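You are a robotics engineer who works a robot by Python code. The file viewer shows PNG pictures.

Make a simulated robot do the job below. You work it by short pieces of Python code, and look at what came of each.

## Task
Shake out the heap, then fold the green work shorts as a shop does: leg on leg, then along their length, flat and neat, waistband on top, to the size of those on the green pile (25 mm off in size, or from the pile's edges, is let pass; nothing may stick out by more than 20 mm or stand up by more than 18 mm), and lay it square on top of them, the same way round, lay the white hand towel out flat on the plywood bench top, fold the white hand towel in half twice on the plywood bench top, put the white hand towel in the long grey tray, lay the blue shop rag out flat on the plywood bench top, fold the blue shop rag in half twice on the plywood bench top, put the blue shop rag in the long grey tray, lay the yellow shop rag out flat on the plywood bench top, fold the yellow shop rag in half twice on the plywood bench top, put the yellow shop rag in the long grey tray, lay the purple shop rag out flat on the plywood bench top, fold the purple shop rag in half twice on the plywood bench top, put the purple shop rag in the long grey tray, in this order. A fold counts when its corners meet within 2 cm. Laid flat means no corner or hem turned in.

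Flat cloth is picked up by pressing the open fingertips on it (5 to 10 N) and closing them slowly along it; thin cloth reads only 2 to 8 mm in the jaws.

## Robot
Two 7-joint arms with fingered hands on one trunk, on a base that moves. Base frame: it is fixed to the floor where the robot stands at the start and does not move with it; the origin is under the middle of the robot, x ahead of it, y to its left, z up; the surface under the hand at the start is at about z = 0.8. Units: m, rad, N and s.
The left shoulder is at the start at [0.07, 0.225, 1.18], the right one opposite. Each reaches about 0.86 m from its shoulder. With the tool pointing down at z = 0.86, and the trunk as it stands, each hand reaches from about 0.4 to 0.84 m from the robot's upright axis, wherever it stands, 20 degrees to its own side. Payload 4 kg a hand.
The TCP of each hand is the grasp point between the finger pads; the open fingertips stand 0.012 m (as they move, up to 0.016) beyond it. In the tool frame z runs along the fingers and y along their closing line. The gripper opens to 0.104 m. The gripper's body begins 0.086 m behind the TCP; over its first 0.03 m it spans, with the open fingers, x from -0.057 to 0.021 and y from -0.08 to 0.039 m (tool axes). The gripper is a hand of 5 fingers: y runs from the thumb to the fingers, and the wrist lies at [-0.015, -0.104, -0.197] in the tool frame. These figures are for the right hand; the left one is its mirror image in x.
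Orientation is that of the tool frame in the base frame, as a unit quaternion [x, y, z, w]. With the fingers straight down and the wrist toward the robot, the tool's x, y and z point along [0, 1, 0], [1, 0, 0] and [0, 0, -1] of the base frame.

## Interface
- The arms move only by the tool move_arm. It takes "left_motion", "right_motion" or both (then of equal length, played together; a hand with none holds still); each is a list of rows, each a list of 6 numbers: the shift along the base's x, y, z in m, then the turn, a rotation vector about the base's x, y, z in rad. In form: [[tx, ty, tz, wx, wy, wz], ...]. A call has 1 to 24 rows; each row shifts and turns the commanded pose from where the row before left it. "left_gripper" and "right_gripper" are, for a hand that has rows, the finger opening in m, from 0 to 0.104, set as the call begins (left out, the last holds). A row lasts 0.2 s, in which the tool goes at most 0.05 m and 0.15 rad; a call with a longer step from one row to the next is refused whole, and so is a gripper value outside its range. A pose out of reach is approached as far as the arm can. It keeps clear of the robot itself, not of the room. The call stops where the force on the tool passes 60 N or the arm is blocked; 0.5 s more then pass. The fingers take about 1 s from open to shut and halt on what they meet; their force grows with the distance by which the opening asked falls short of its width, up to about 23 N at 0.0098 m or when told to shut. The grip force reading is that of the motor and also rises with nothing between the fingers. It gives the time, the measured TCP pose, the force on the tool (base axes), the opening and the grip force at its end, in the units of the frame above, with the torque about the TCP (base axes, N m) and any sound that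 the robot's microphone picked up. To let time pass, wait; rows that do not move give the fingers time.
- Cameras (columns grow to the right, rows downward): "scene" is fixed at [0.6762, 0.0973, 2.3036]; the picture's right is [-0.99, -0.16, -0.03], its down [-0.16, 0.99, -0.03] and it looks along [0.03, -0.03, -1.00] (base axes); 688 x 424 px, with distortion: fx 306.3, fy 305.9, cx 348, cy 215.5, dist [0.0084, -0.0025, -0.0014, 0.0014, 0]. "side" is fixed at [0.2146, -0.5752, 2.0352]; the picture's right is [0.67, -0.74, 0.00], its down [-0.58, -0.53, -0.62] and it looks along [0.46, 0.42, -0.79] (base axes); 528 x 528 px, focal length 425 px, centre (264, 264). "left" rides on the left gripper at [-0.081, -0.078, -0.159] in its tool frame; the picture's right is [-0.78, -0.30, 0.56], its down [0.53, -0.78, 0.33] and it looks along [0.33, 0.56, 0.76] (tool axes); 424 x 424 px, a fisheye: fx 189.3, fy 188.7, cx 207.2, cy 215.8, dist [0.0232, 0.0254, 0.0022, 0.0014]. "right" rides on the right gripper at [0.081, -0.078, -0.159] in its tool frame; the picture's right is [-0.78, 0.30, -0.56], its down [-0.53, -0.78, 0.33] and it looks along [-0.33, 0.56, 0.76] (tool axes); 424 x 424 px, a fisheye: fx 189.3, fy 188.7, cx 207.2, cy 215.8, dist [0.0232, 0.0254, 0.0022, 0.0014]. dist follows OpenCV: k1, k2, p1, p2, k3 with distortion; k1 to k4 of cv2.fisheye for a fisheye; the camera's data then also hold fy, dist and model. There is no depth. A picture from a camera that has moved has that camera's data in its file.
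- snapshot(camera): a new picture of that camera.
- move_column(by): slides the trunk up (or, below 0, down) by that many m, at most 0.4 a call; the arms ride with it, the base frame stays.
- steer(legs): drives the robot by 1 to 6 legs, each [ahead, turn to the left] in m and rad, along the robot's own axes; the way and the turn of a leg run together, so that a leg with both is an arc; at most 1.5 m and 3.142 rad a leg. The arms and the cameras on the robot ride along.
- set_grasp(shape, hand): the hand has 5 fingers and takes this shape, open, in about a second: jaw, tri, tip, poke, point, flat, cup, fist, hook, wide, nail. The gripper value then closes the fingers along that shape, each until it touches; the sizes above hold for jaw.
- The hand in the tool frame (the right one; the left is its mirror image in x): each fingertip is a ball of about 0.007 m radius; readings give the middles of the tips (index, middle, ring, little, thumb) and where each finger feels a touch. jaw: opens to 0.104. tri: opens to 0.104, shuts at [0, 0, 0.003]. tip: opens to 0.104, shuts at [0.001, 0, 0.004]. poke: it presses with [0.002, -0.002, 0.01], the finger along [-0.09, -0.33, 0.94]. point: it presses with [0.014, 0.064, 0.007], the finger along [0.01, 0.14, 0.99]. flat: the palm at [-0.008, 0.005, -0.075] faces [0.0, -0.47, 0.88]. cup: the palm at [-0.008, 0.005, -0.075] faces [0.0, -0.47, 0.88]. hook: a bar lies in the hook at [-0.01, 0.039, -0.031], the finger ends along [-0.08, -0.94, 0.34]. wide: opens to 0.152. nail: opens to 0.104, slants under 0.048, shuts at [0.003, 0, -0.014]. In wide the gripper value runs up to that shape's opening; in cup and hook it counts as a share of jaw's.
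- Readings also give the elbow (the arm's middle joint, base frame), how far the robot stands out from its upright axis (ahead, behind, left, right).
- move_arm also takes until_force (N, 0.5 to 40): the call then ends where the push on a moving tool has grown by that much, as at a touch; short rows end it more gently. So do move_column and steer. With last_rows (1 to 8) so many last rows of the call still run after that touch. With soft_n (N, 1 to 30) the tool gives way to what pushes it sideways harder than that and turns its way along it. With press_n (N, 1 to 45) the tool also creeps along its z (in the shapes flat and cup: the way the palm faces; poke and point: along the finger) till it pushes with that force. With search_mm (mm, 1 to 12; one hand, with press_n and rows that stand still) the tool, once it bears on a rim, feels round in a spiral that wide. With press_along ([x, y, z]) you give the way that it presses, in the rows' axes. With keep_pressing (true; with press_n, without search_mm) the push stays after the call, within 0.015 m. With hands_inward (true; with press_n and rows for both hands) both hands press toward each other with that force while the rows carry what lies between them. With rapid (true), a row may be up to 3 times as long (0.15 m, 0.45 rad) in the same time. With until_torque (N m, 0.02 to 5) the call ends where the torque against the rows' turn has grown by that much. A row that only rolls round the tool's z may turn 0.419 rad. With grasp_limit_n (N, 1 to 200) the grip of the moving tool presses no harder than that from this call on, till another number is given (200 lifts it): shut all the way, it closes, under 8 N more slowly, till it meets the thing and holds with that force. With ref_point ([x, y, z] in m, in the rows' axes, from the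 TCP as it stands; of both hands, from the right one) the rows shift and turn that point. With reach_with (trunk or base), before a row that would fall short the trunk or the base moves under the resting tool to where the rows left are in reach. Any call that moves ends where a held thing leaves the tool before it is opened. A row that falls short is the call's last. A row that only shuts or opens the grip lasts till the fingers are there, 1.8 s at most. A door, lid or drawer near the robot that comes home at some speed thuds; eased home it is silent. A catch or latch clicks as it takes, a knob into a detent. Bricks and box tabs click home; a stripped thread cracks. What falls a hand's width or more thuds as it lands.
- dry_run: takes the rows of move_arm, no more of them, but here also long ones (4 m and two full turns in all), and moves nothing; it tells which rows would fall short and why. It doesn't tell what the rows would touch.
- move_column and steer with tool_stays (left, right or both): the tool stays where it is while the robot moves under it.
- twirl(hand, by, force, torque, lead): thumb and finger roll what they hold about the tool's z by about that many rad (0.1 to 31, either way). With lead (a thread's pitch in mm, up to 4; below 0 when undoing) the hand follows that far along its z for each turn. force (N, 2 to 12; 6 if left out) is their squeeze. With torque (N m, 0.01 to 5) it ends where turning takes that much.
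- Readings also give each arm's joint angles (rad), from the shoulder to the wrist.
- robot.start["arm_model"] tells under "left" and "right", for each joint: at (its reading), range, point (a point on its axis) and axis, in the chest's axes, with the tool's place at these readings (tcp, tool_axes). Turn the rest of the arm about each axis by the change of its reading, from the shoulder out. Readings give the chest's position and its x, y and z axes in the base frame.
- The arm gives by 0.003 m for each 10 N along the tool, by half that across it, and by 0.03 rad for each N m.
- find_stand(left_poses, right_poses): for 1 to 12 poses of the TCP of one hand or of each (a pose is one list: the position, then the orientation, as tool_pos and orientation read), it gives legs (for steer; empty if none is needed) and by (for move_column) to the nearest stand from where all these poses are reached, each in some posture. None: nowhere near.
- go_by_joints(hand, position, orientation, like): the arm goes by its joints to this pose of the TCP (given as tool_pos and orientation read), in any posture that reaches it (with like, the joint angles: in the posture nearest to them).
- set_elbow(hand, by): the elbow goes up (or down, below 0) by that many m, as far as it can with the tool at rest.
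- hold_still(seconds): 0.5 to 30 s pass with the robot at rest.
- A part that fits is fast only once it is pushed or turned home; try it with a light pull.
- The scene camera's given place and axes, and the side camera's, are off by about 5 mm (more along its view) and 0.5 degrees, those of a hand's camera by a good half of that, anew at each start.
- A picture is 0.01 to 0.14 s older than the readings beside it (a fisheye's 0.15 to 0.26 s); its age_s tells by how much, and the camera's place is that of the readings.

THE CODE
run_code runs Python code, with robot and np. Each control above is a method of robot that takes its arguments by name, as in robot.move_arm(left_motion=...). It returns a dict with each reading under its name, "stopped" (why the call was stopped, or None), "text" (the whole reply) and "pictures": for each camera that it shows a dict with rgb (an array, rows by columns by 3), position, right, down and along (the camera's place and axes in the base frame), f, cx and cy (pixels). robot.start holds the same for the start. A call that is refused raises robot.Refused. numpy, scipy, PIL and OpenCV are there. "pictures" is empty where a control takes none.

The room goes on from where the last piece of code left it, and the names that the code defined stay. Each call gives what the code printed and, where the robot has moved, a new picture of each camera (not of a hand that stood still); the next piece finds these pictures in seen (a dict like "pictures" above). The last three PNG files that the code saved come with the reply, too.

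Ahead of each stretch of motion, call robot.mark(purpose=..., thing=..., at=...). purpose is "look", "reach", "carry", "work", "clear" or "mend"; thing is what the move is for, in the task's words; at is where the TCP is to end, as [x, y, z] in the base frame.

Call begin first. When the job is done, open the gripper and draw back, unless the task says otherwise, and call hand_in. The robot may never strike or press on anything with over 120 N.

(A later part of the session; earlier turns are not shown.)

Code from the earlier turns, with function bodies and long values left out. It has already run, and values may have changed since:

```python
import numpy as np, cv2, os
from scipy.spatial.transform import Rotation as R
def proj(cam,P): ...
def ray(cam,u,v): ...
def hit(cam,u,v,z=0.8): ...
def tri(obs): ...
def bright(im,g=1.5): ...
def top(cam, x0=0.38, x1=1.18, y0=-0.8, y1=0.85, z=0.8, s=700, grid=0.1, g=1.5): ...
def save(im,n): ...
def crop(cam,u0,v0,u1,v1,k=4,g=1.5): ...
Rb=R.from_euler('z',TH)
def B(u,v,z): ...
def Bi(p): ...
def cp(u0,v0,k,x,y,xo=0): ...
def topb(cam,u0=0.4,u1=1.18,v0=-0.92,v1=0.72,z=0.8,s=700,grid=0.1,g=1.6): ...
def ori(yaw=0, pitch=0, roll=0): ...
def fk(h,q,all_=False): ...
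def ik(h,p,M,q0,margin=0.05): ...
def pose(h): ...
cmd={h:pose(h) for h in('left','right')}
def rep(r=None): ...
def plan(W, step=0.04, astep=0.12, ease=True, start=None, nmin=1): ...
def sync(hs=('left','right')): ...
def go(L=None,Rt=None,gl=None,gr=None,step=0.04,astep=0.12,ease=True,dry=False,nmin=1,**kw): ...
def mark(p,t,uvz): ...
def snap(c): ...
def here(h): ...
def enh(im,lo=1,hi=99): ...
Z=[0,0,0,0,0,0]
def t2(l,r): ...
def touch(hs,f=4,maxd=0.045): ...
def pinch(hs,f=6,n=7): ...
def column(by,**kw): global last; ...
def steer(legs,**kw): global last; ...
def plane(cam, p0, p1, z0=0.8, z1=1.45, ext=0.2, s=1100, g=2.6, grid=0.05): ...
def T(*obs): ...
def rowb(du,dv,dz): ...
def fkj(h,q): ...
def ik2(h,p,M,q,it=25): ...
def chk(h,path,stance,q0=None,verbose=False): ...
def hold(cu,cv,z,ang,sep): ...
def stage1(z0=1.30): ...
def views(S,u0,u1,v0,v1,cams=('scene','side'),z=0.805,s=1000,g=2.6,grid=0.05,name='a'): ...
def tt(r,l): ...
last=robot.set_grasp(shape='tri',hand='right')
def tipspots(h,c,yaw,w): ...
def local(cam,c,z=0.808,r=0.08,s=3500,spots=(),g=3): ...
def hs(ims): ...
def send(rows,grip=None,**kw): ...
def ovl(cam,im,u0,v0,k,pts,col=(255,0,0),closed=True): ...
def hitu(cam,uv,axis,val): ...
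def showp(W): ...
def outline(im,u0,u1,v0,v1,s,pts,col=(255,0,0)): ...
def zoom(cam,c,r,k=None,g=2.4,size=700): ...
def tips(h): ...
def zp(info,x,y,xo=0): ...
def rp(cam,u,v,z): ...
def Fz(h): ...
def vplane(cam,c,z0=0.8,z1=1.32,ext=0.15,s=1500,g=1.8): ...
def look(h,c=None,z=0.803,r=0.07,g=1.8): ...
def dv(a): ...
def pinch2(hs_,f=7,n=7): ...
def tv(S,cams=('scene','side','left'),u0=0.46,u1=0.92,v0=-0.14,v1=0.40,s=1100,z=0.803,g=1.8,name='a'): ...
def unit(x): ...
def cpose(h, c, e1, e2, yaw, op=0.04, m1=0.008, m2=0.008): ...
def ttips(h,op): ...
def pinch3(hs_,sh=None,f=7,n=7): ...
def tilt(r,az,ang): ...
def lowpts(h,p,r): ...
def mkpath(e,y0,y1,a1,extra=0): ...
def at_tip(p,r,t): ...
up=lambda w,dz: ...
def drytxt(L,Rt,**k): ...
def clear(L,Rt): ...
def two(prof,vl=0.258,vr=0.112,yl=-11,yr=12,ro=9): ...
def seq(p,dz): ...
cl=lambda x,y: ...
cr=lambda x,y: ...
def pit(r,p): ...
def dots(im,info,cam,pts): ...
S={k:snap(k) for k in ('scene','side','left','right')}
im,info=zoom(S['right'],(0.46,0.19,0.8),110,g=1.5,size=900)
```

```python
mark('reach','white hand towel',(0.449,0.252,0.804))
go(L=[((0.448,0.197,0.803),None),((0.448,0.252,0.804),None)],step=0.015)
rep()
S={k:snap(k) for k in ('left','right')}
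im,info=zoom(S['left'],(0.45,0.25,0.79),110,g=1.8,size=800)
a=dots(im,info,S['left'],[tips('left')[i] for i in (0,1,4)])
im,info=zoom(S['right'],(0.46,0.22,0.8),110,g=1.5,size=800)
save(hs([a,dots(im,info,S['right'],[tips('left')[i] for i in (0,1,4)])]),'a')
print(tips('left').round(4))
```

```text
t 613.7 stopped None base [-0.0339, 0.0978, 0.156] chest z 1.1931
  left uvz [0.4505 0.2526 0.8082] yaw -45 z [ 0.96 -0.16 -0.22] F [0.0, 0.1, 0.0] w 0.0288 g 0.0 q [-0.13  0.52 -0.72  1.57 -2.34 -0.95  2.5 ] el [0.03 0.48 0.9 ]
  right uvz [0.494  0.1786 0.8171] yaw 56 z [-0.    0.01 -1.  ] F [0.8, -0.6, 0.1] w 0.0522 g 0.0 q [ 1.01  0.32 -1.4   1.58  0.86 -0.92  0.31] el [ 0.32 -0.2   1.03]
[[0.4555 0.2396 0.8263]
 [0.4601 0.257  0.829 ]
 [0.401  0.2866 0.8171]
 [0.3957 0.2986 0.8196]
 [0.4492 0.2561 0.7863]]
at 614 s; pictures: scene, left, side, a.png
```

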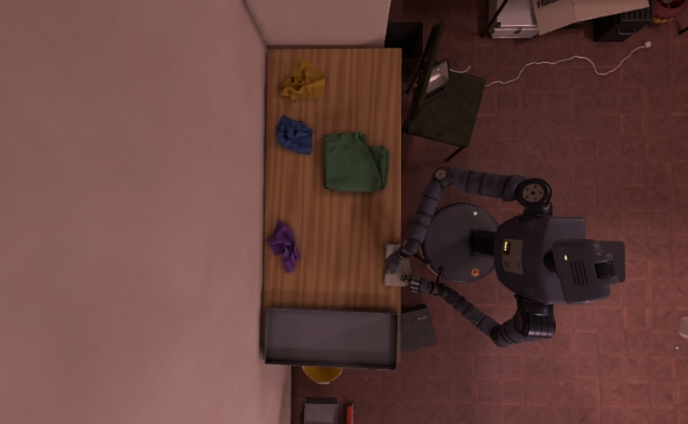

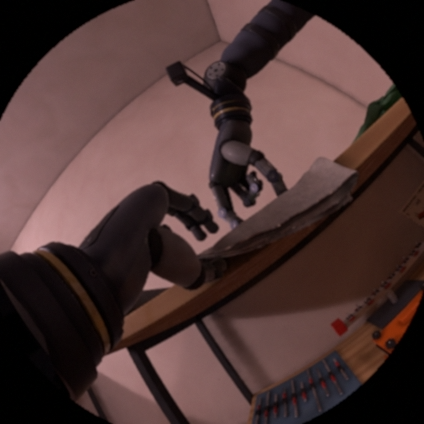

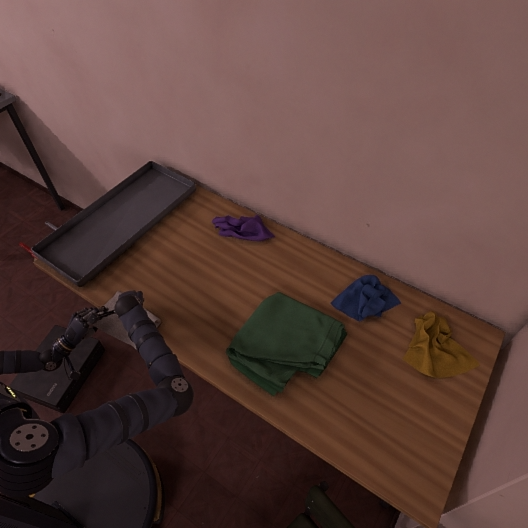

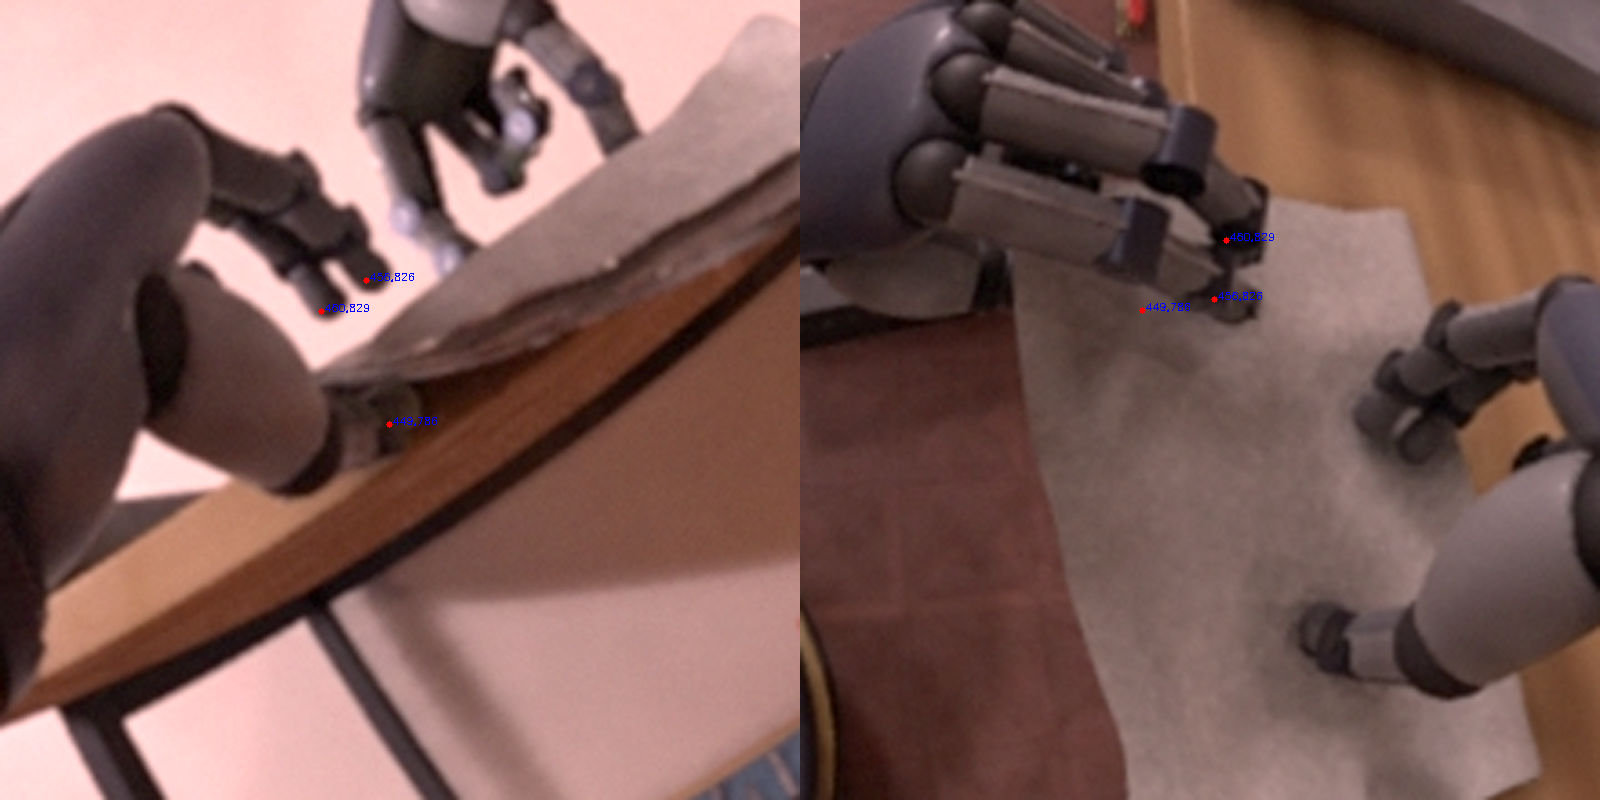

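```python
send({'left':[rowb(0,0,-0.002),Z,Z,Z]},{'left':0.0})
rep()
S={k:snap(k) for k in ('left','right')}
im,info=zoom(S['left'],(0.45,0.25,0.8),110,g=1.8,size=800)
a=dots(im,info,S['left'],[tips('left')[i] for i in (0,1,4)])
im,info=zoom(S['right'],(0.46,0.2,0.8),130,g=1.5,size=800)
save(hs([a,dots(im,info,S['right'],[tips('left')[i] for i in (0,1,4)])]),'a')
print(tips('left').round(4))
save(topb(S['right'],0.38,0.58,0.05,0.33,z=0.808,s=3500,grid=0.02,g=1.5),'b')
```

```text
t 615.0 stopped None base [-0.0339, 0.0978, 0.156] chest z 1.1932
  left uvz [0.4502 0.2526 0.8067] yaw -45 z [ 0.96 -0.16 -0.22] F [0.1, 0.5, 2.1] w 0.0 g 0.1 q [-0.12  0.52 -0.73  1.56 -2.34 -0.96  2.51] el [0.03 0.48 0.9 ]
  right uvz [0.4938 0.1785 0.8172] yaw 56 z [-0.    0.01 -1.  ] F [0.3, 0.9, 0.5] w 0.0522 g 0.1 q [ 1.01  0.32 -1.4   1.58  0.86 -0.92  0.31] el [ 0.32 -0.2   1.03]
[[0.4545 0.2415 0.8096]
 [0.4582 0.2588 0.814 ]
 [0.4007 0.2867 0.8154]
 [0.3954 0.2987 0.8178]
 [0.4528 0.2536 0.794 ]]
at 615 s; pictures: scene, left, side, a.png, b.png
```

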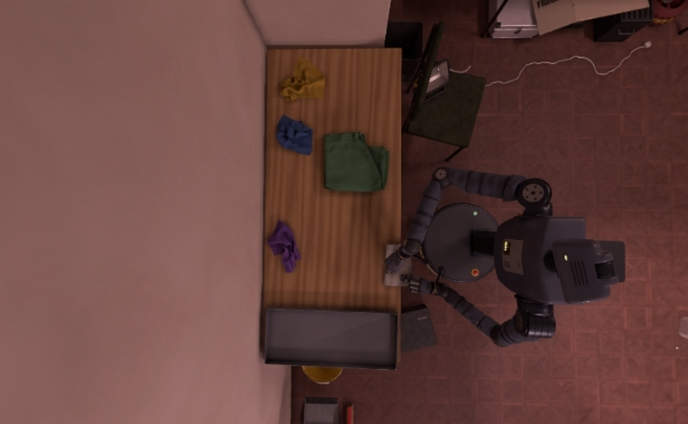

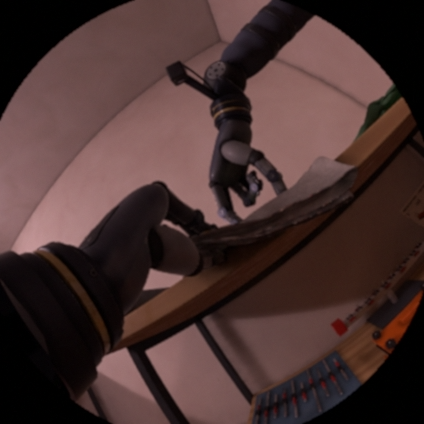

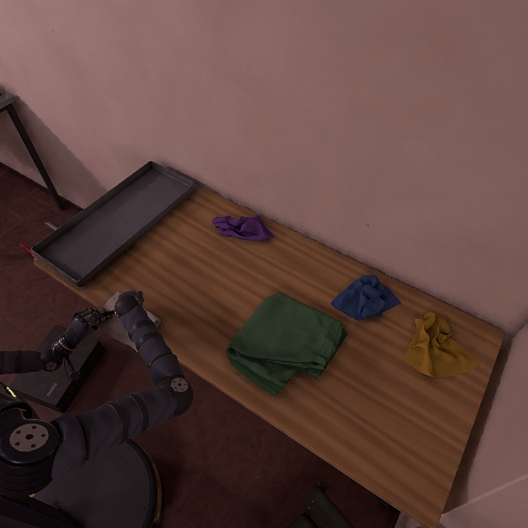

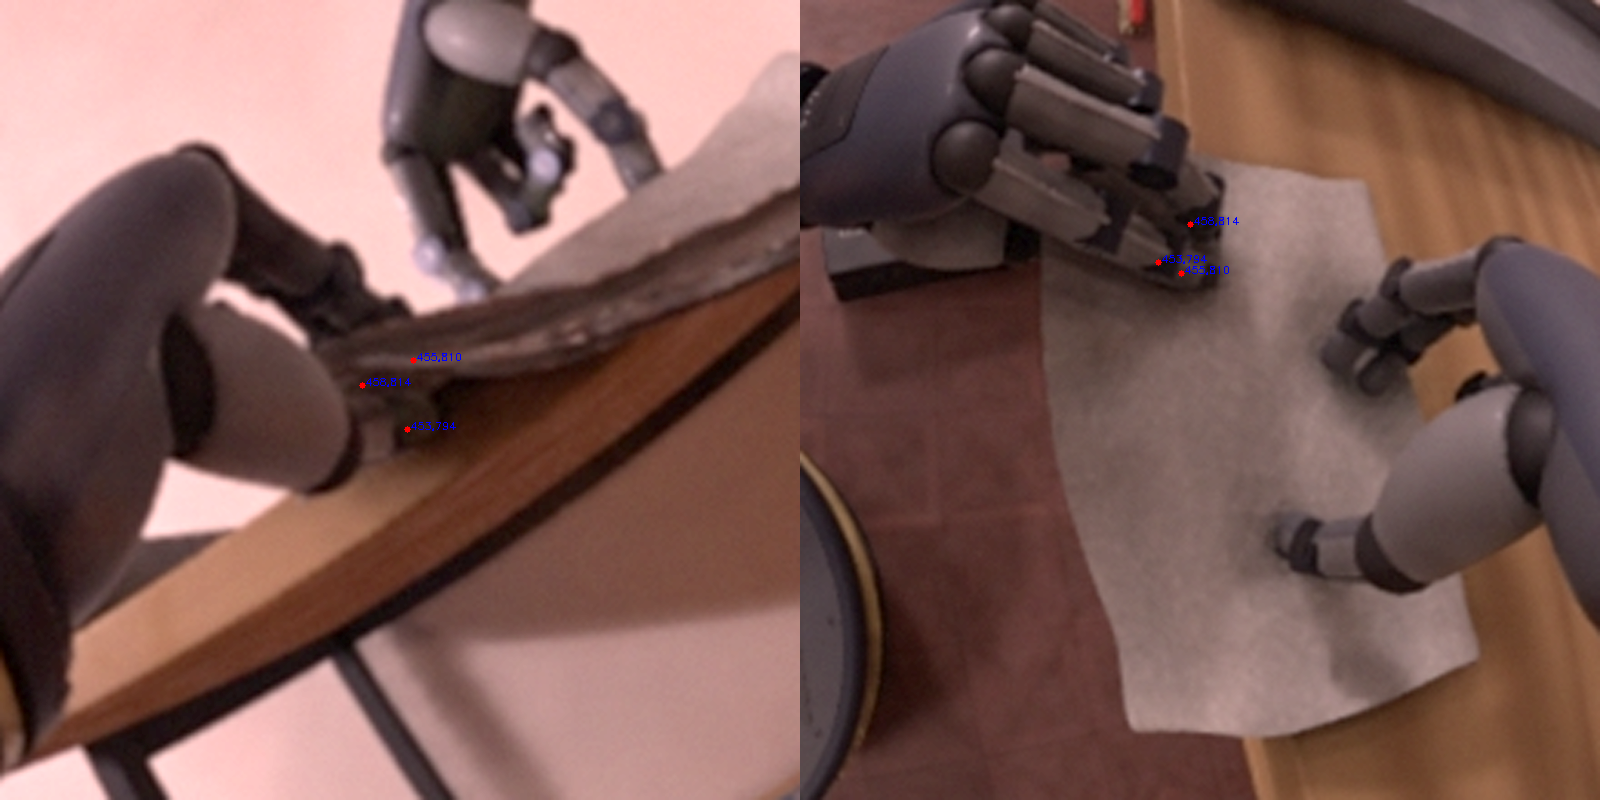

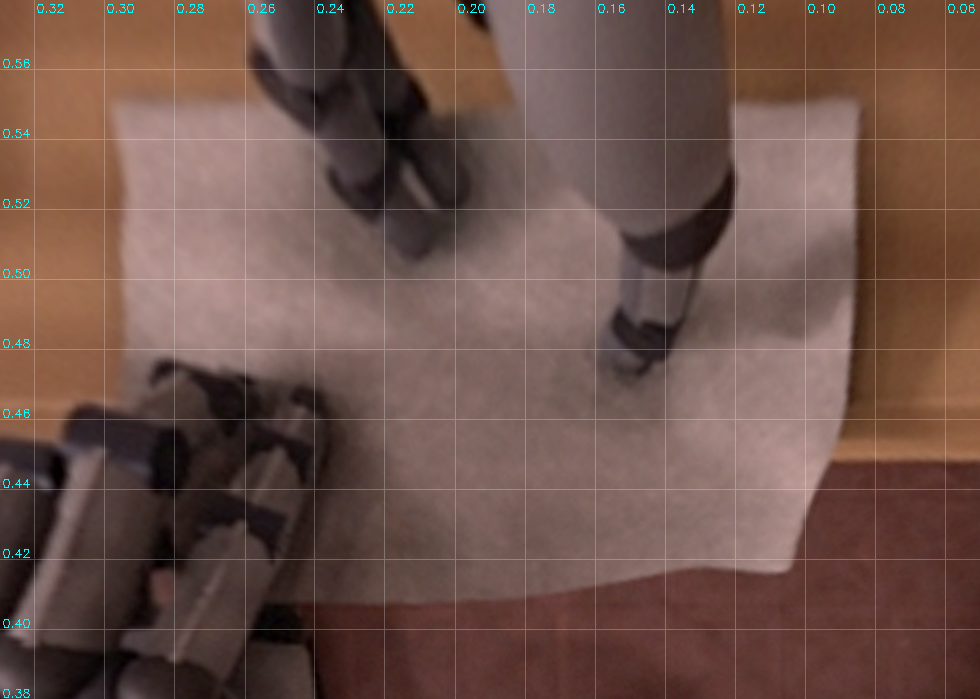

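```python
print(last['text'])
```

```text
t: 615.0
left_tool_pos: [0.4074, 0.317, 0.8067]
left_orientation: [0.595, 0.504, 0.473, 0.41]
left_contact_force: [0.1, 0.5, 2.1]
left_mean force: [-0.03, -0.07, 0.21]
left_ft_torque: [0.0, -0.03, -0.01]
left_width: 0.0
left_finger_force: 0.1
left_shape: tri
left_fingertips: [[-0.0095, 0.0057, 0.0053], [0.0087, 0.0074, 0.0051], [0.0249, -0.0072, -0.0549], [0.0359, -0.008, -0.0624], [-0.0004, -0.012, 0.0051]]
left_joint angles: [-0.122, 0.524, -0.728, 1.562, -2.342, -0.955, 2.51]
left_elbow: [-0.0429, 0.4803, 0.9028]
right_tool_pos: [0.4616, 0.2503, 0.8172]
right_orientation: [0.223, 0.975, 0.006, -0.003]
right_contact_force: [0.3, 0.9, 0.5]
right_mean force: [0.08, 0.05, 0.62]
right_ft_torque: [-0.01, 0.01, 0.04]
right_width: 0.0522
right_finger_force: 0.1
right_shape: tri
right_fingertips: [[0.0088, 0.0331, 0.0042], [-0.0093, 0.0323, 0.004], [-0.0252, -0.0069, -0.0561], [-0.0362, -0.008, -0.061], [0.0004, -0.033, 0.0032]]
right_joint angles: [1.011, 0.319, -1.395, 1.578, 0.86, -0.923, 0.309]
right_elbow: [0.3515, -0.1532, 1.0258]
left joints allow a turn about the tool's z of: [2.443, -2.618]
trunk travel left (down, up): [-0.688, 0.252]
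robot x, y, heading: [-0.0339, 0.0978, 0.156]
stands out: [0.578, 0.27, 0.46, 0.377]
chest position: [-0.0339, 0.1005, 1.1932]
chest axes: [[0.9884, 0.1522, 0.0002], [-0.1522, 0.9884, -0.0001], [-0.0002, 0.0, 1.0]]
at 615 s; pictures: none, as the robot has not moved
```

```python
r=robot.snapshot(camera='left');print({k:v for k,v in r.items() if k not in('pictures','text')})
gL=ori(-11,0,-9);gR=ori(11,0,9)
rR=pit(gR,80)
print(lowpts('right',(0.449,0.112,0.80),rR))
print(lowpts('left',(0.45,0.2526,0.8067),pit(gL,80)))
```

```text
{'stopped': None, 'taken': ''}
{'tip': [0.46, 0.114, 0.798], 'thk': [0.407, 0.097, 0.759], 'thb': [0.353, 0.084, 0.745], 'fk': [0.407, 0.121, 0.852], 'fk2': [0.411, 0.101, 0.855], 'lit': [0.404, 0.058, 0.839], 'body1': [0.363, 0.028, 0.749], 'body2': [0.348, 0.104, 0.737], 'cam': [0.267, 0.151, 0.744], 'wr': [0.243, 0.047, 0.741]}
{'tip': [0.461, 0.251, 0.804], 'thk': [0.408, 0.268, 0.765], 'thb': [0.354, 0.28, 0.751], 'fk': [0.408, 0.244, 0.859], 'fk2': [0.412, 0.263, 0.862], 'lit': [0.405, 0.306, 0.846], 'body1': [0.364, 0.336, 0.756], 'body2': [0.349, 0.261, 0.743], 'cam': [0.268, 0.213, 0.75], 'wr': [0.244, 0.317, 0.748]}
at 616 s; pictures: none, as the robot has not moved
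```

```python
Rt=[((0.49,0.165,0.85),ori(50,3,0)),((0.43,0.10,0.875),pit(ori(25,0,5),35)),((0.385,0.10,0.83),pit(gR,70)),((0.385,0.112,0.795),rR),((0.447,0.114,0.795),rR)]
L=[(None,None)]*len(Rt)
print(clear(L,Rt));print(drytxt(None,Rt))
print(chk('right',Rt,(-0.019,0.102,0.3,1.193),verbose=True))
```

```text
(np.float64(0.017), 30, 31, (np.int64(0), np.int64(0)))
every row is in reach
    right [0.49 0.16 0.85] e0.000/0.000 x0.45 m0.78 [ 1.01  0.38 -1.35  1.72  0.76 -1.    0.48] el [ 0.32 -0.22  1.03] wr [0.43 0.07 1.04]
    right [0.43 0.1  0.88] e0.000/0.000 x0.32 m0.30 [ 0.58  0.56 -1.37  2.21 -0.43 -1.24  1.07] el [ 0.21 -0.28  0.95] wr [0.25 0.03 0.99]
    right [0.38 0.1  0.83] e0.000/0.000 x0.43 m0.72 [ 0.25  0.48 -1.5   1.78 -1.64 -1.29  1.79] el [ 0.13 -0.26  0.9 ] wr [0.17 0.04 0.81]
    right [0.38 0.11 0.8 ] e0.000/0.000 x0.50 m0.59 [ 0.25  0.36 -1.53  1.46 -1.86 -1.42  1.98] el [ 0.13 -0.22  0.89] wr [0.18 0.05 0.74]
    right [0.45 0.11 0.8 ] e0.000/0.000 x0.52 m0.67 [ 0.34  0.32 -1.48  1.36 -1.81 -1.34  2.06] el [ 0.16 -0.21  0.89] wr [0.24 0.05 0.74]
e0.000/0.000 x0.45 m0.78 | e0.000/0.000 x0.32 m0.30 | e0.000/0.000 x0.43 m0.72 | e0.000/0.000 x0.50 m0.59 | e0.000/0.000 x0.52 m0.67
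at 616 s; pictures: scene, side
```

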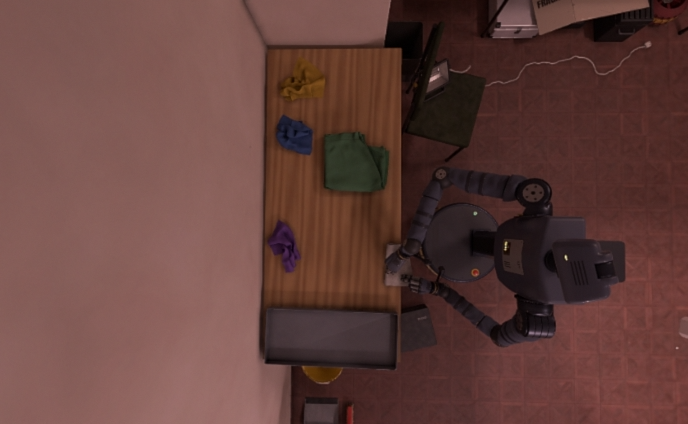

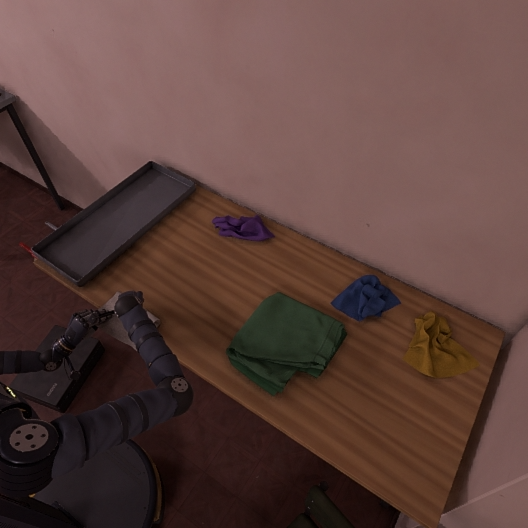

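```python
mark('reach','white hand towel',(0.447,0.114,0.797))
Rt=[((0.49,0.168,0.85),ori(52,2,0)),((0.445,0.11,0.885),pit(ori(25,0,5),35)),((0.395,0.105,0.84),pit(gR,70)),((0.393,0.112,0.795),rR)]
print(clear([(None,None)]*4,Rt))
go(Rt=Rt,step=0.035,astep=0.13)
rep()
S={k:snap(k) for k in ('left','right')}
im,info=zoom(S['left'],(0.44,0.17,0.8),130,g=1.8,size=800)
a=dots(im,info,S['left'],[tips('right')[i] for i in (0,1,4)])
im,info=zoom(S['right'],(0.43,0.16,0.8),130,g=1.8,size=800)
save(hs([a,dots(im,info,S['right'],[tips('right')[i] for i in (0,1,4)])]),'a')
print(tips('right').round(4));print(last['left_fingertips'])
```

```text
(np.float64(0.041), 28, 29, (np.int64(0), np.int64(0)))
t 619.8 stopped None base [-0.0339, 0.0978, 0.154] chest z 1.1926
  left uvz [0.4505 0.2522 0.8072] yaw -45 z [ 0.96 -0.16 -0.22] F [-0.3, -0.6, 2.4] w 0.0 g 22.7 q [-0.12  0.52 -0.73  1.56 -2.34 -0.96  2.51] el [0.03 0.48 0.9 ]
  right uvz [0.3926 0.111  0.795 ] yaw 49 z [ 0.97  0.16 -0.2 ] F [0.4, -0.1, 0.5] w 0.052 g 0.0 q [ 0.29  0.37 -1.58  1.46 -1.82 -1.44  1.99] el [ 0.14 -0.22  0.89]
[[0.4004 0.1264 0.8249]
 [0.4036 0.1087 0.8269]
 [0.3421 0.0762 0.8032]
 [0.3393 0.0646 0.8048]
 [0.3902 0.1057 0.7624]]
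[[-0.0102, 0.0046, 0.0054], [0.0078, 0.0055, 0.0043], [0.0246, -0.0056, -0.0646], [0.0376, -0.0061, -0.0704], [-0.0002, -0.0105, 0.0042]]
at 620 s; pictures: scene, right, side, a.png
```

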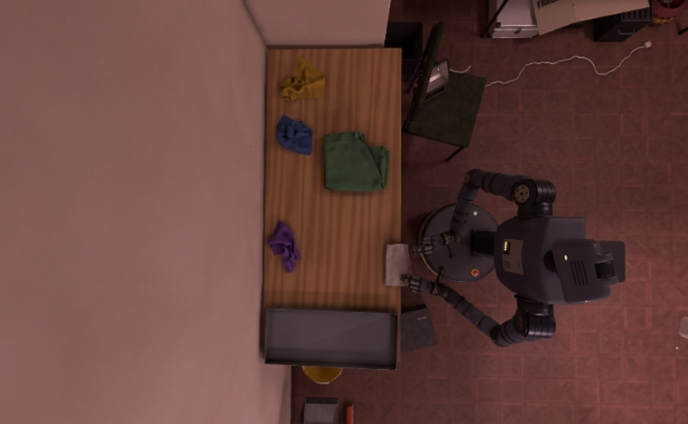

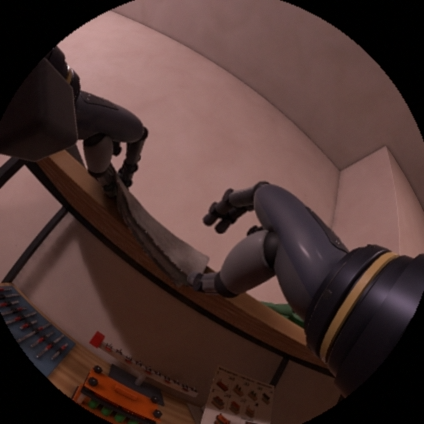

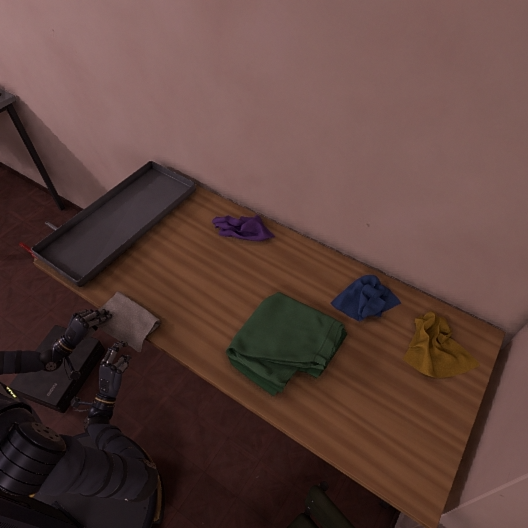

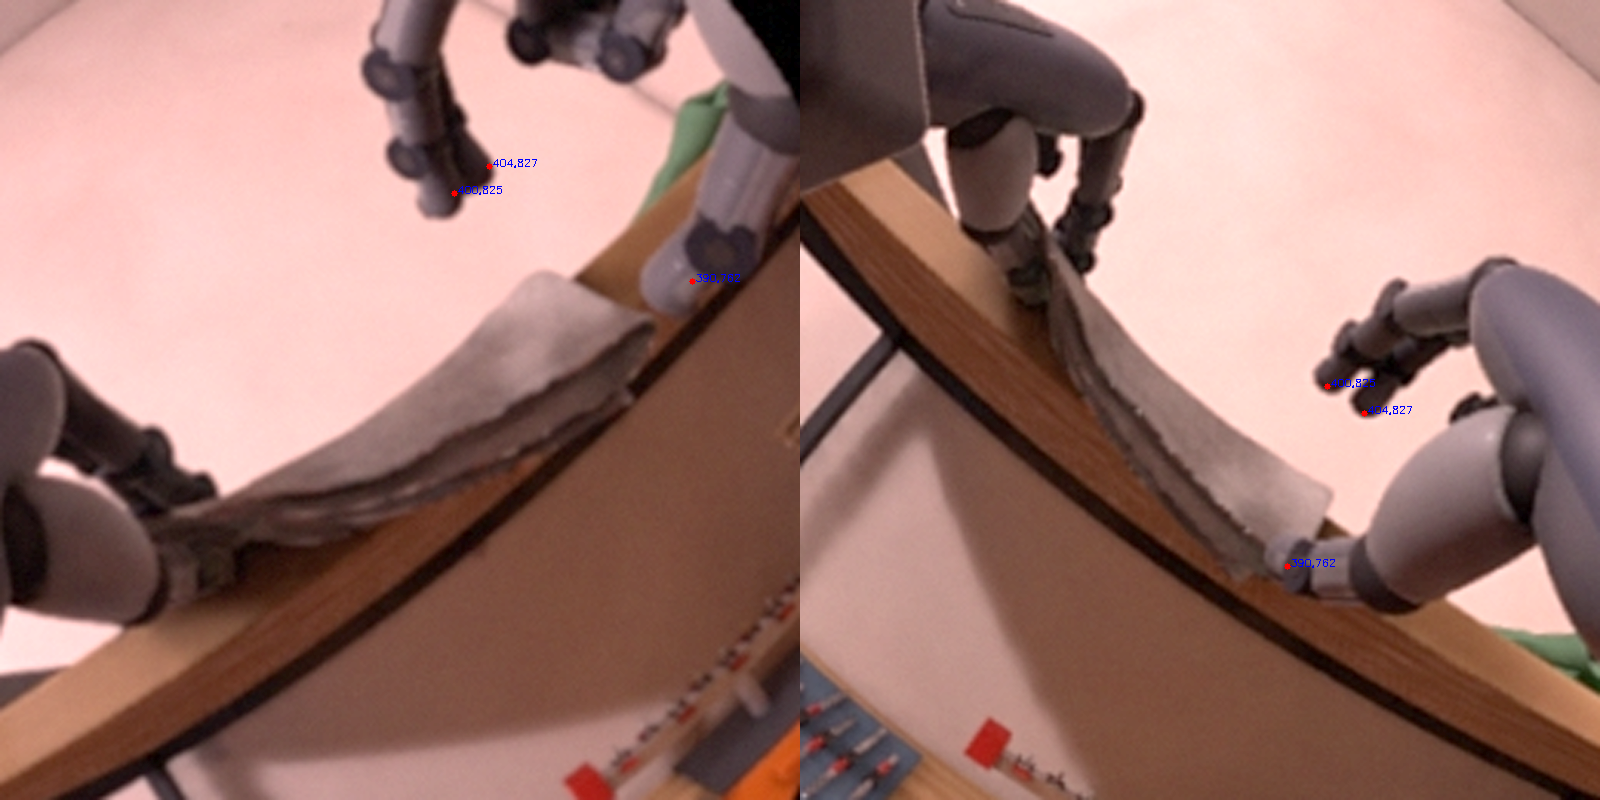

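```python
_,iL=zoom(S['left'],(0.44,0.17,0.8),130,g=1.8,size=800);_,iR=zoom(S['right'],(0.43,0.16,0.8),130,g=1.8,size=800)
def px(info,x,y): return (info[0]+x/info[2]-.5,info[1]+y/info[2]-.5)
print(T((S['left'],*px(iL,635,398)),(S['right'],*px(iR,435,578))))
print(T((S['left'],*px(iL,655,322)),(S['right'],*px(iR,490,575))))
print(T((S['left'],*px(iL,552,380)),(S['right'],*px(iR,385,478))))
print(T((S['left'],*px(iL,652,285)),(S['right'],*px(iR,472,548))))
save(hs([topb(S_,0.38,0.58,0.03,0.33,z=0.79,s=2500,grid=0.02,g=1.5) for S_ in (snap('scene'),snap('side'))]),'b')
```

```text
(array([0.448 , 0.1067, 0.7534]), array([0.0004, 0.0004]))
(array([0.43  , 0.0929, 0.7652]), array([0.0003, 0.0003]))
(array([0.4019, 0.1476, 0.7689]), array([0.0007, 0.0007]))
(array([0.3944, 0.1121, 0.767 ]), array([0.0019, 0.0019]))
at 620 s; pictures: b.png
```

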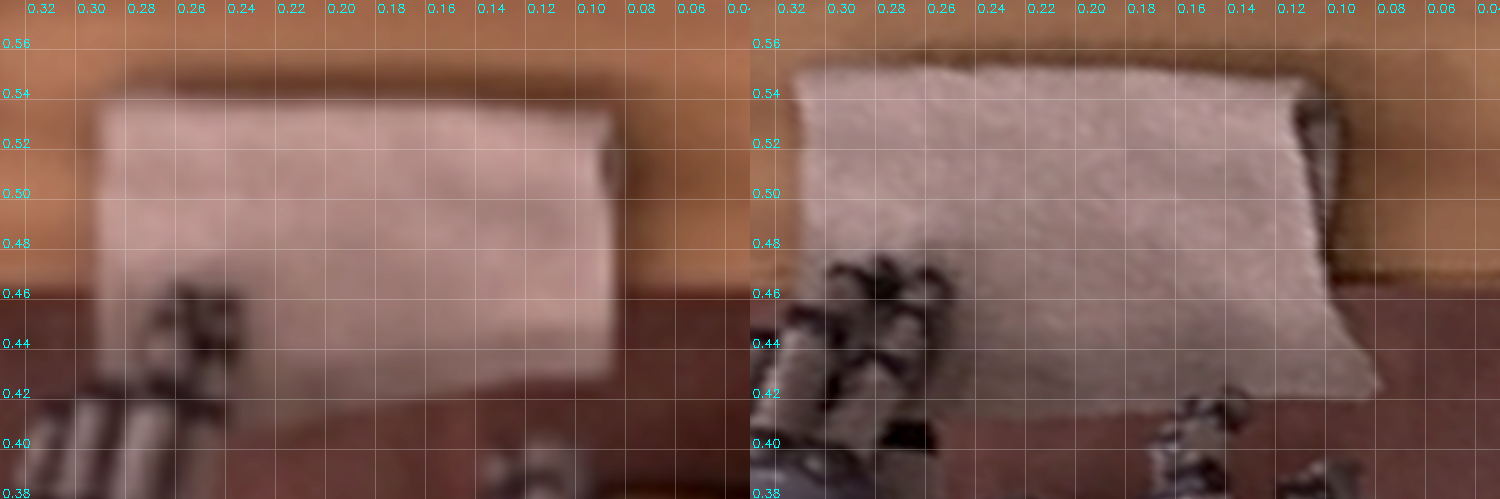

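```python
imL,iL=zoom(S['left'],(0.44,0.17,0.785),75,g=2.4,size=800);imR,iR=zoom(S['right'],(0.44,0.16,0.78),75,g=2.4,size=800)
def gridim(im,st=50):
    im=im.copy();ov=im.copy()
    for x in range(0,im.shape[1],st): cv2.line(ov,(x,0),(x,im.shape[0]),(0,255,255),1);cv2.putText(im,str(x),(x+2,10),0,0.35,(0,0,255),1)
    for y in range(0,im.shape[0],st): cv2.line(ov,(0,y),(im.shape[1],y),(0,255,255),1);cv2.putText(im,str(y),(2,y-2),0,0.35,(0,0,255),1)
    return cv2.addWeighted(ov,0.15,im,0.85,0)
save(gridim(imL),'a');save(gridim(imR),'b')
```

```text
at 620 s; pictures: a.png, b.png
```

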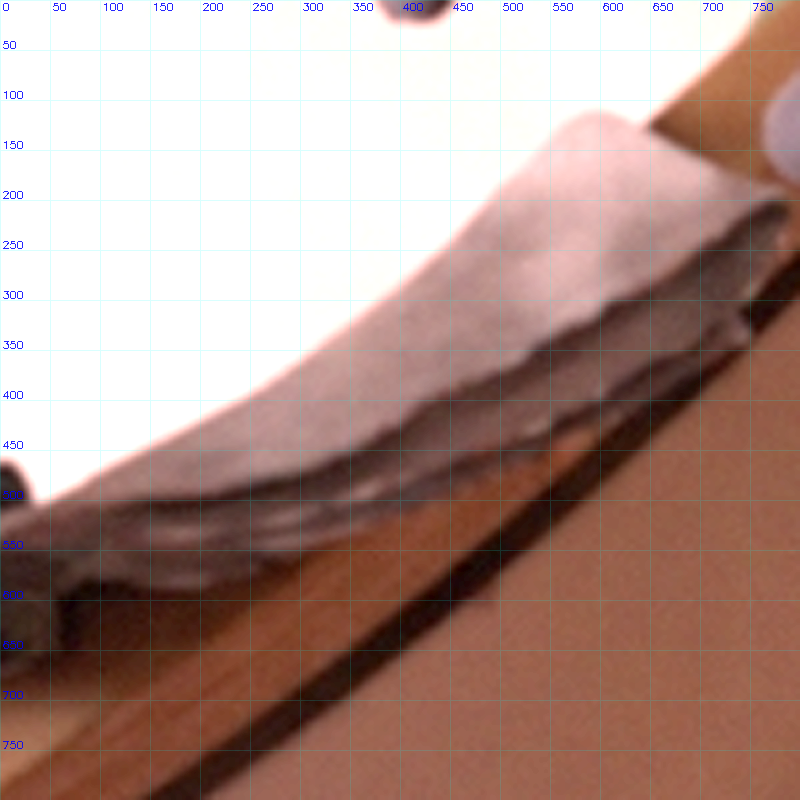

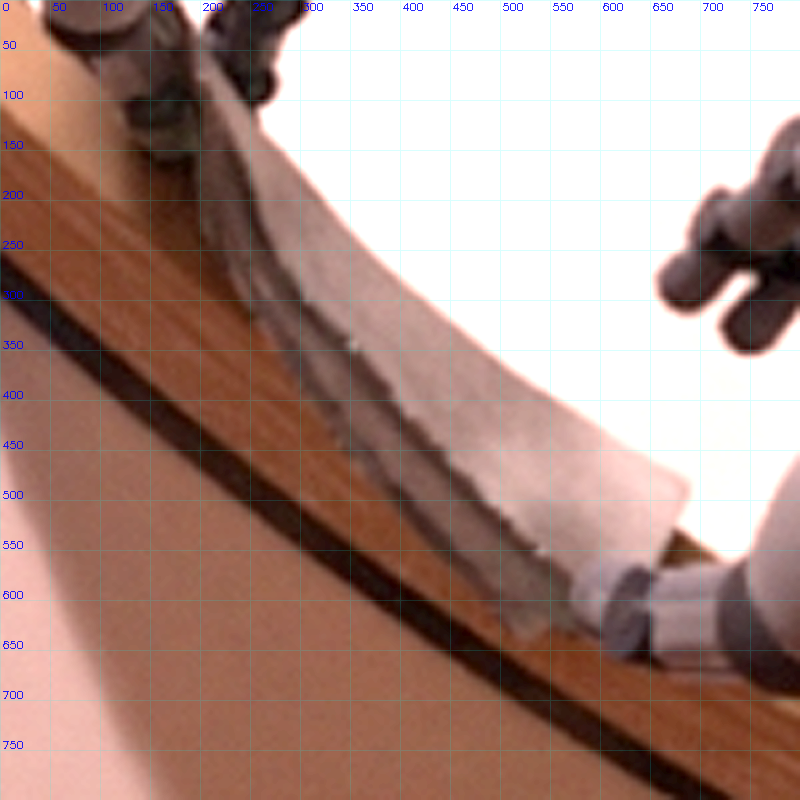

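```python
def hitu(cam,x,y,u):
    d=Rb.inv().apply(ray(cam,x,y));p=Bi(cam['position']);t=(u-p[0])/d[0];return p+t*d
for x,y in [(200,590),(300,555),(400,515),(500,470),(600,430),(700,372),(748,338)]:
    print('L',[hitu(S['left'],*px(iL,x,y),u).round(3).tolist() for u in (0.42,0.435,0.45)])
for x,y in [(210,250),(270,350),(345,460),(440,560),(520,640)]:
    print('R',[hitu(S['right'],*px(iR,x,y),u).round(3).tolist() for u in (0.42,0.435,0.45)])
rY=R.from_euler('z',np.radians(14))*rR
Rt=[((0.40,0.135,0.778),rY),((0.452,0.15,0.778),rY),((0.448,0.148,0.795),rY),((0.447,0.116,0.805),rR)]
print(clear([(None,None)]*4,Rt),drytxt(None,Rt))
print((Rb.inv()*rY).apply(ttips('right',0.052))+np.array([0.452,0.15,0.778]))
```

```text
L [[0.42, 0.218, 0.778], [0.435, 0.218, 0.78], [0.45, 0.219, 0.783]]
L [[0.42, 0.203, 0.773], [0.435, 0.202, 0.775], [0.45, 0.201, 0.777]]
L [[0.42, 0.187, 0.768], [0.435, 0.185, 0.77], [0.45, 0.182, 0.771]]
L [[0.42, 0.171, 0.764], [0.435, 0.167, 0.765], [0.45, 0.162, 0.766]]
L [[0.42, 0.155, 0.758], [0.435, 0.149, 0.759], [0.45, 0.143, 0.759]]
L [[0.42, 0.135, 0.754], [0.435, 0.128, 0.754], [0.45, 0.12, 0.755]]
L [[0.42, 0.125, 0.753], [0.435, 0.116, 0.753], [0.45, 0.107, 0.753]]
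R [[0.42, 0.212, 0.777], [0.435, 0.216, 0.779], [0.45, 0.221, 0.782]]
R [[0.42, 0.188, 0.768], [0.435, 0.191, 0.77], [0.45, 0.193, 0.773]]
R [[0.42, 0.162, 0.76], [0.435, 0.162, 0.762], [0.45, 0.163, 0.763]]
R [[0.42, 0.134, 0.755], [0.435, 0.133, 0.756], [0.45, 0.132, 0.757]]
R [[0.42, 0.111, 0.751], [0.435, 0.108, 0.752], [0.45, 0.105, 0.753]]
(np.float64(0.014), 12, 13, (np.int64(0), np.int64(0))) every row is in reach
[[0.45621484 0.16616717 0.80783048]
 [0.46286746 0.15183829 0.8103654 ]
 [0.45077013 0.14367868 0.74549572]]
at 620 s; pictures: scene, side
```

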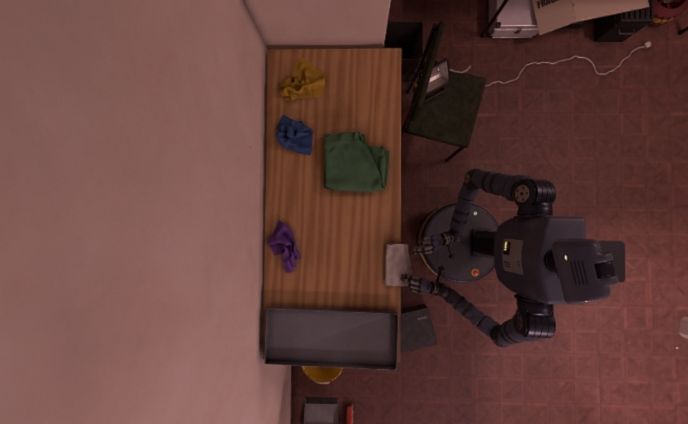

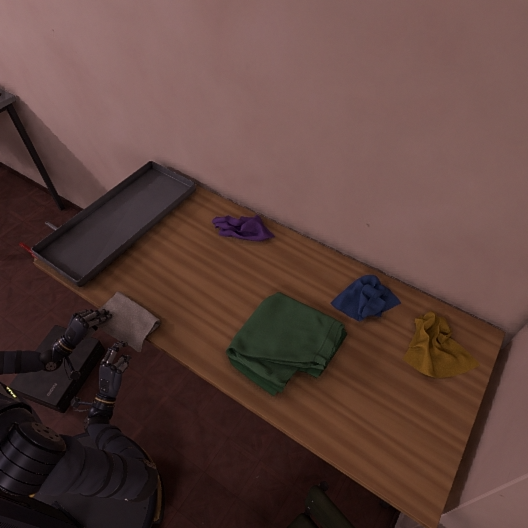

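```python
Rt=[((0.405,0.135,0.785),rY),((0.464,0.152,0.785),rY),((0.4525,0.15,0.803),rY)]
for p,r in Rt: print(((Rb.inv()*r).apply(ttips('right',0.072))+np.array(p)).round(3).tolist())
print(clear([(None,None)]*3,Rt))
go(Rt=Rt,gr=0.072,step=0.02,astep=0.1)
rep()
S={k:snap(k) for k in ('left','right')}
im,info=zoom(S['left'],(0.44,0.17,0.8),100,g=1.8,size=800)
a=dots(im,info,S['left'],[tips('right')[i] for i in (0,1,4)])
im,info=zoom(S['right'],(0.44,0.16,0.79),110,g=1.8,size=800)
save(hs([a,dots(im,info,S['right'],[tips('right')[i] for i in (0,1,4)])]),'a')
print(tips('right').round(4))
```

```text
[[0.41, 0.153, 0.824], [0.417, 0.139, 0.827], [0.403, 0.126, 0.743]]
[[0.469, 0.17, 0.824], [0.476, 0.156, 0.827], [0.462, 0.143, 0.743]]
[[0.458, 0.168, 0.842], [0.465, 0.154, 0.845], [0.45, 0.141, 0.761]]
(np.float64(0.028), 9, 10, (np.int64(0), np.int64(0)))
t 621.8 stopped None base [-0.0339, 0.0978, 0.156] chest z 1.1932
  left uvz [0.4506 0.2523 0.8072] yaw -45 z [ 0.96 -0.16 -0.22] F [-1.1, -0.8, 3.6] w 0.0 g 23.4 q [-0.12  0.52 -0.73  1.56 -2.34 -0.96  2.51] el [0.03 0.48 0.9 ]
  right uvz [0.4532 0.1499 0.8026] yaw 62 z [ 0.9   0.38 -0.2 ] F [-0.6, -0.5, -0.7] w 0.0729 g 0.1 q [ 0.49  0.35 -1.63  1.37 -1.81 -1.24  2.22] el [ 0.2  -0.21  0.91]
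[[0.4588 0.1696 0.8422]
 [0.4659 0.153  0.8443]
 [0.4123 0.1043 0.8114]
 [0.4123 0.0923 0.8131]
 [0.4508 0.1412 0.7592]]
at 622 s; pictures: scene, right, side, a.png
```

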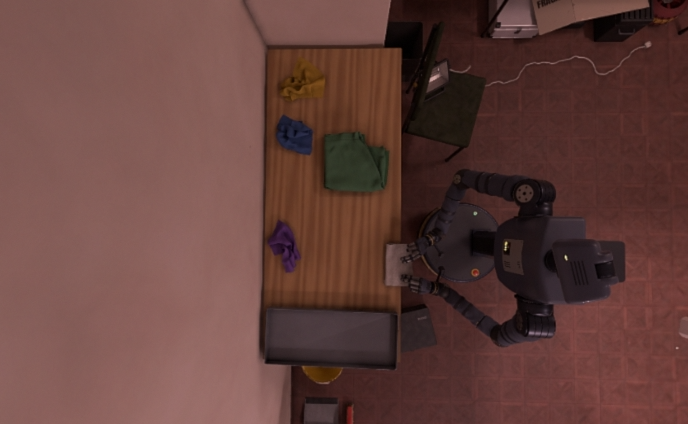

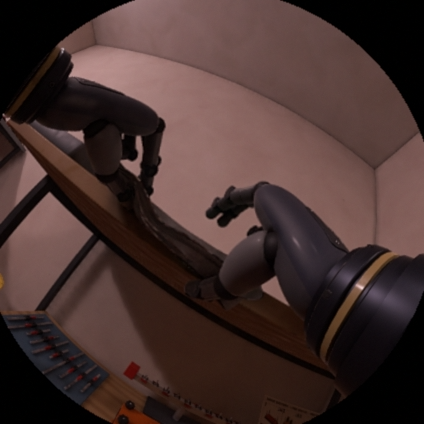

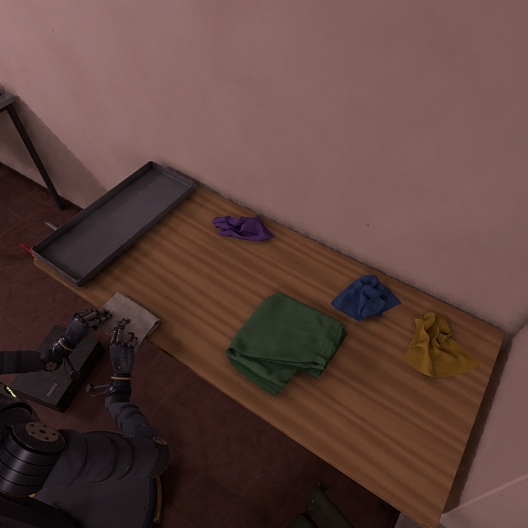

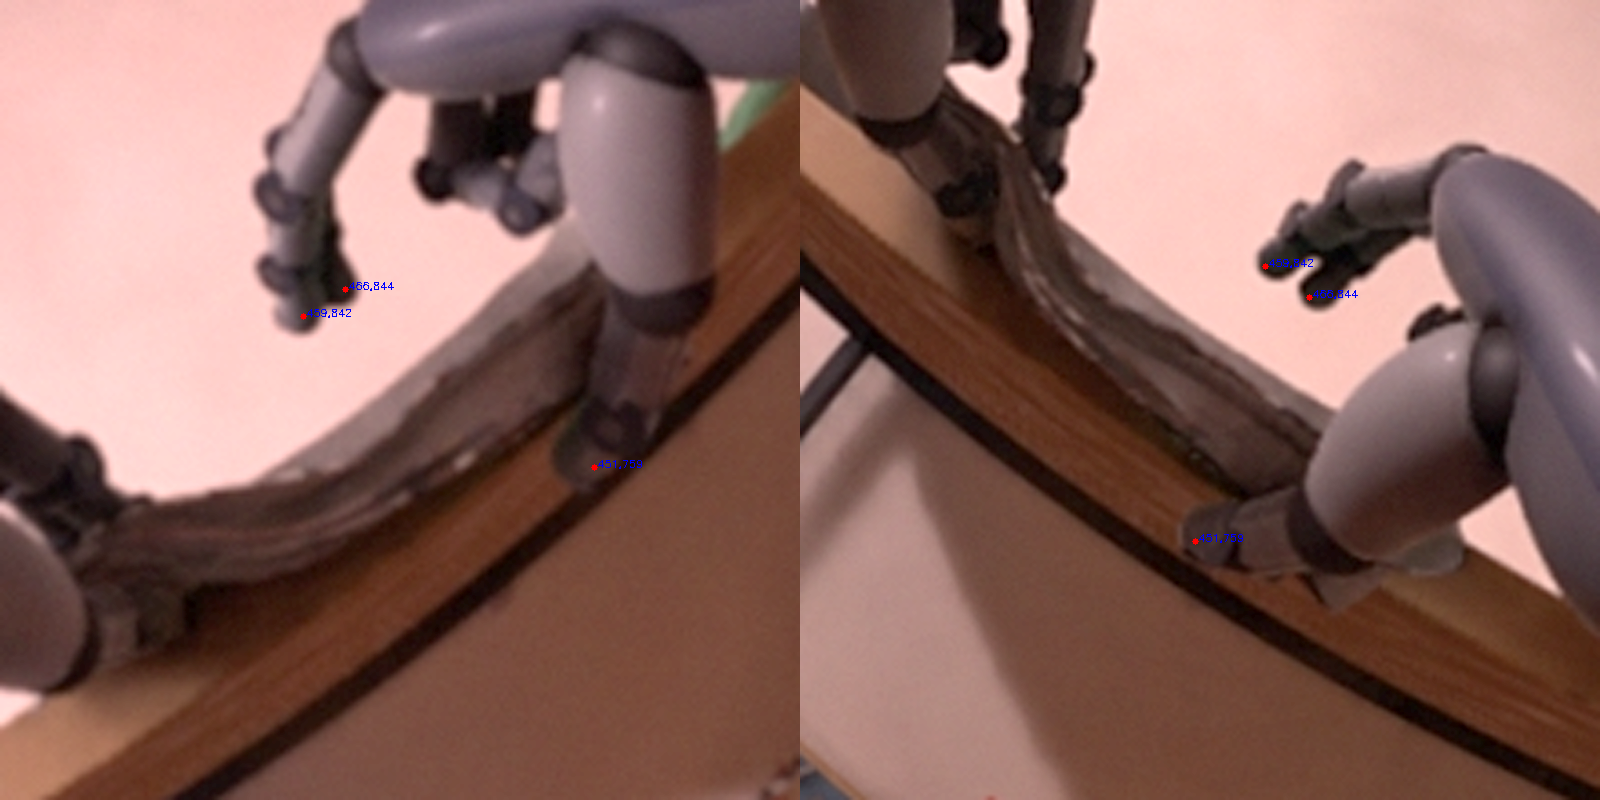

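```python
go(Rt=[((0.449,0.147,0.806),rY),((0.448,0.118,0.807),rR)],gr=0.028,step=0.012,astep=0.06)
rep()
S={k:snap(k) for k in ('left','right')}
im,info=zoom(S['left'],(0.44,0.17,0.8),100,g=1.8,size=800)
a=dots(im,info,S['left'],[tips('right')[i] for i in (0,1,4)])
im,info=zoom(S['right'],(0.44,0.16,0.79),110,g=1.8,size=800)
save(hs([a,dots(im,info,S['right'],[tips('right')[i] for i in (0,1,4)])]),'a')
print(tips('right').round(4))
```

```text
t 623.5 stopped None base [-0.0339, 0.0978, 0.156] chest z 1.1933
  left uvz [0.4504 0.2522 0.8072] yaw -45 z [ 0.96 -0.16 -0.22] F [-0.5, 0.7, 2.8] w 0.0 g 22.9 q [-0.12  0.52 -0.73  1.56 -2.34 -0.96  2.51] el [0.03 0.48 0.9 ]
  right uvz [0.4461 0.1179 0.8087] yaw 48 z [ 0.97  0.16 -0.2 ] F [-0.1, -0.3, -0.4] w 0.0271 g 0.0 q [ 0.38  0.34 -1.54  1.42 -1.75 -1.35  2.02] el [ 0.17 -0.21  0.9 ]
[[0.4516 0.1311 0.8267]
 [0.4551 0.1146 0.8304]
 [0.3968 0.0839 0.8169]
 [0.3929 0.0715 0.8192]
 [0.4454 0.1141 0.788 ]]
at 624 s; pictures: scene, right, side, a.png
```

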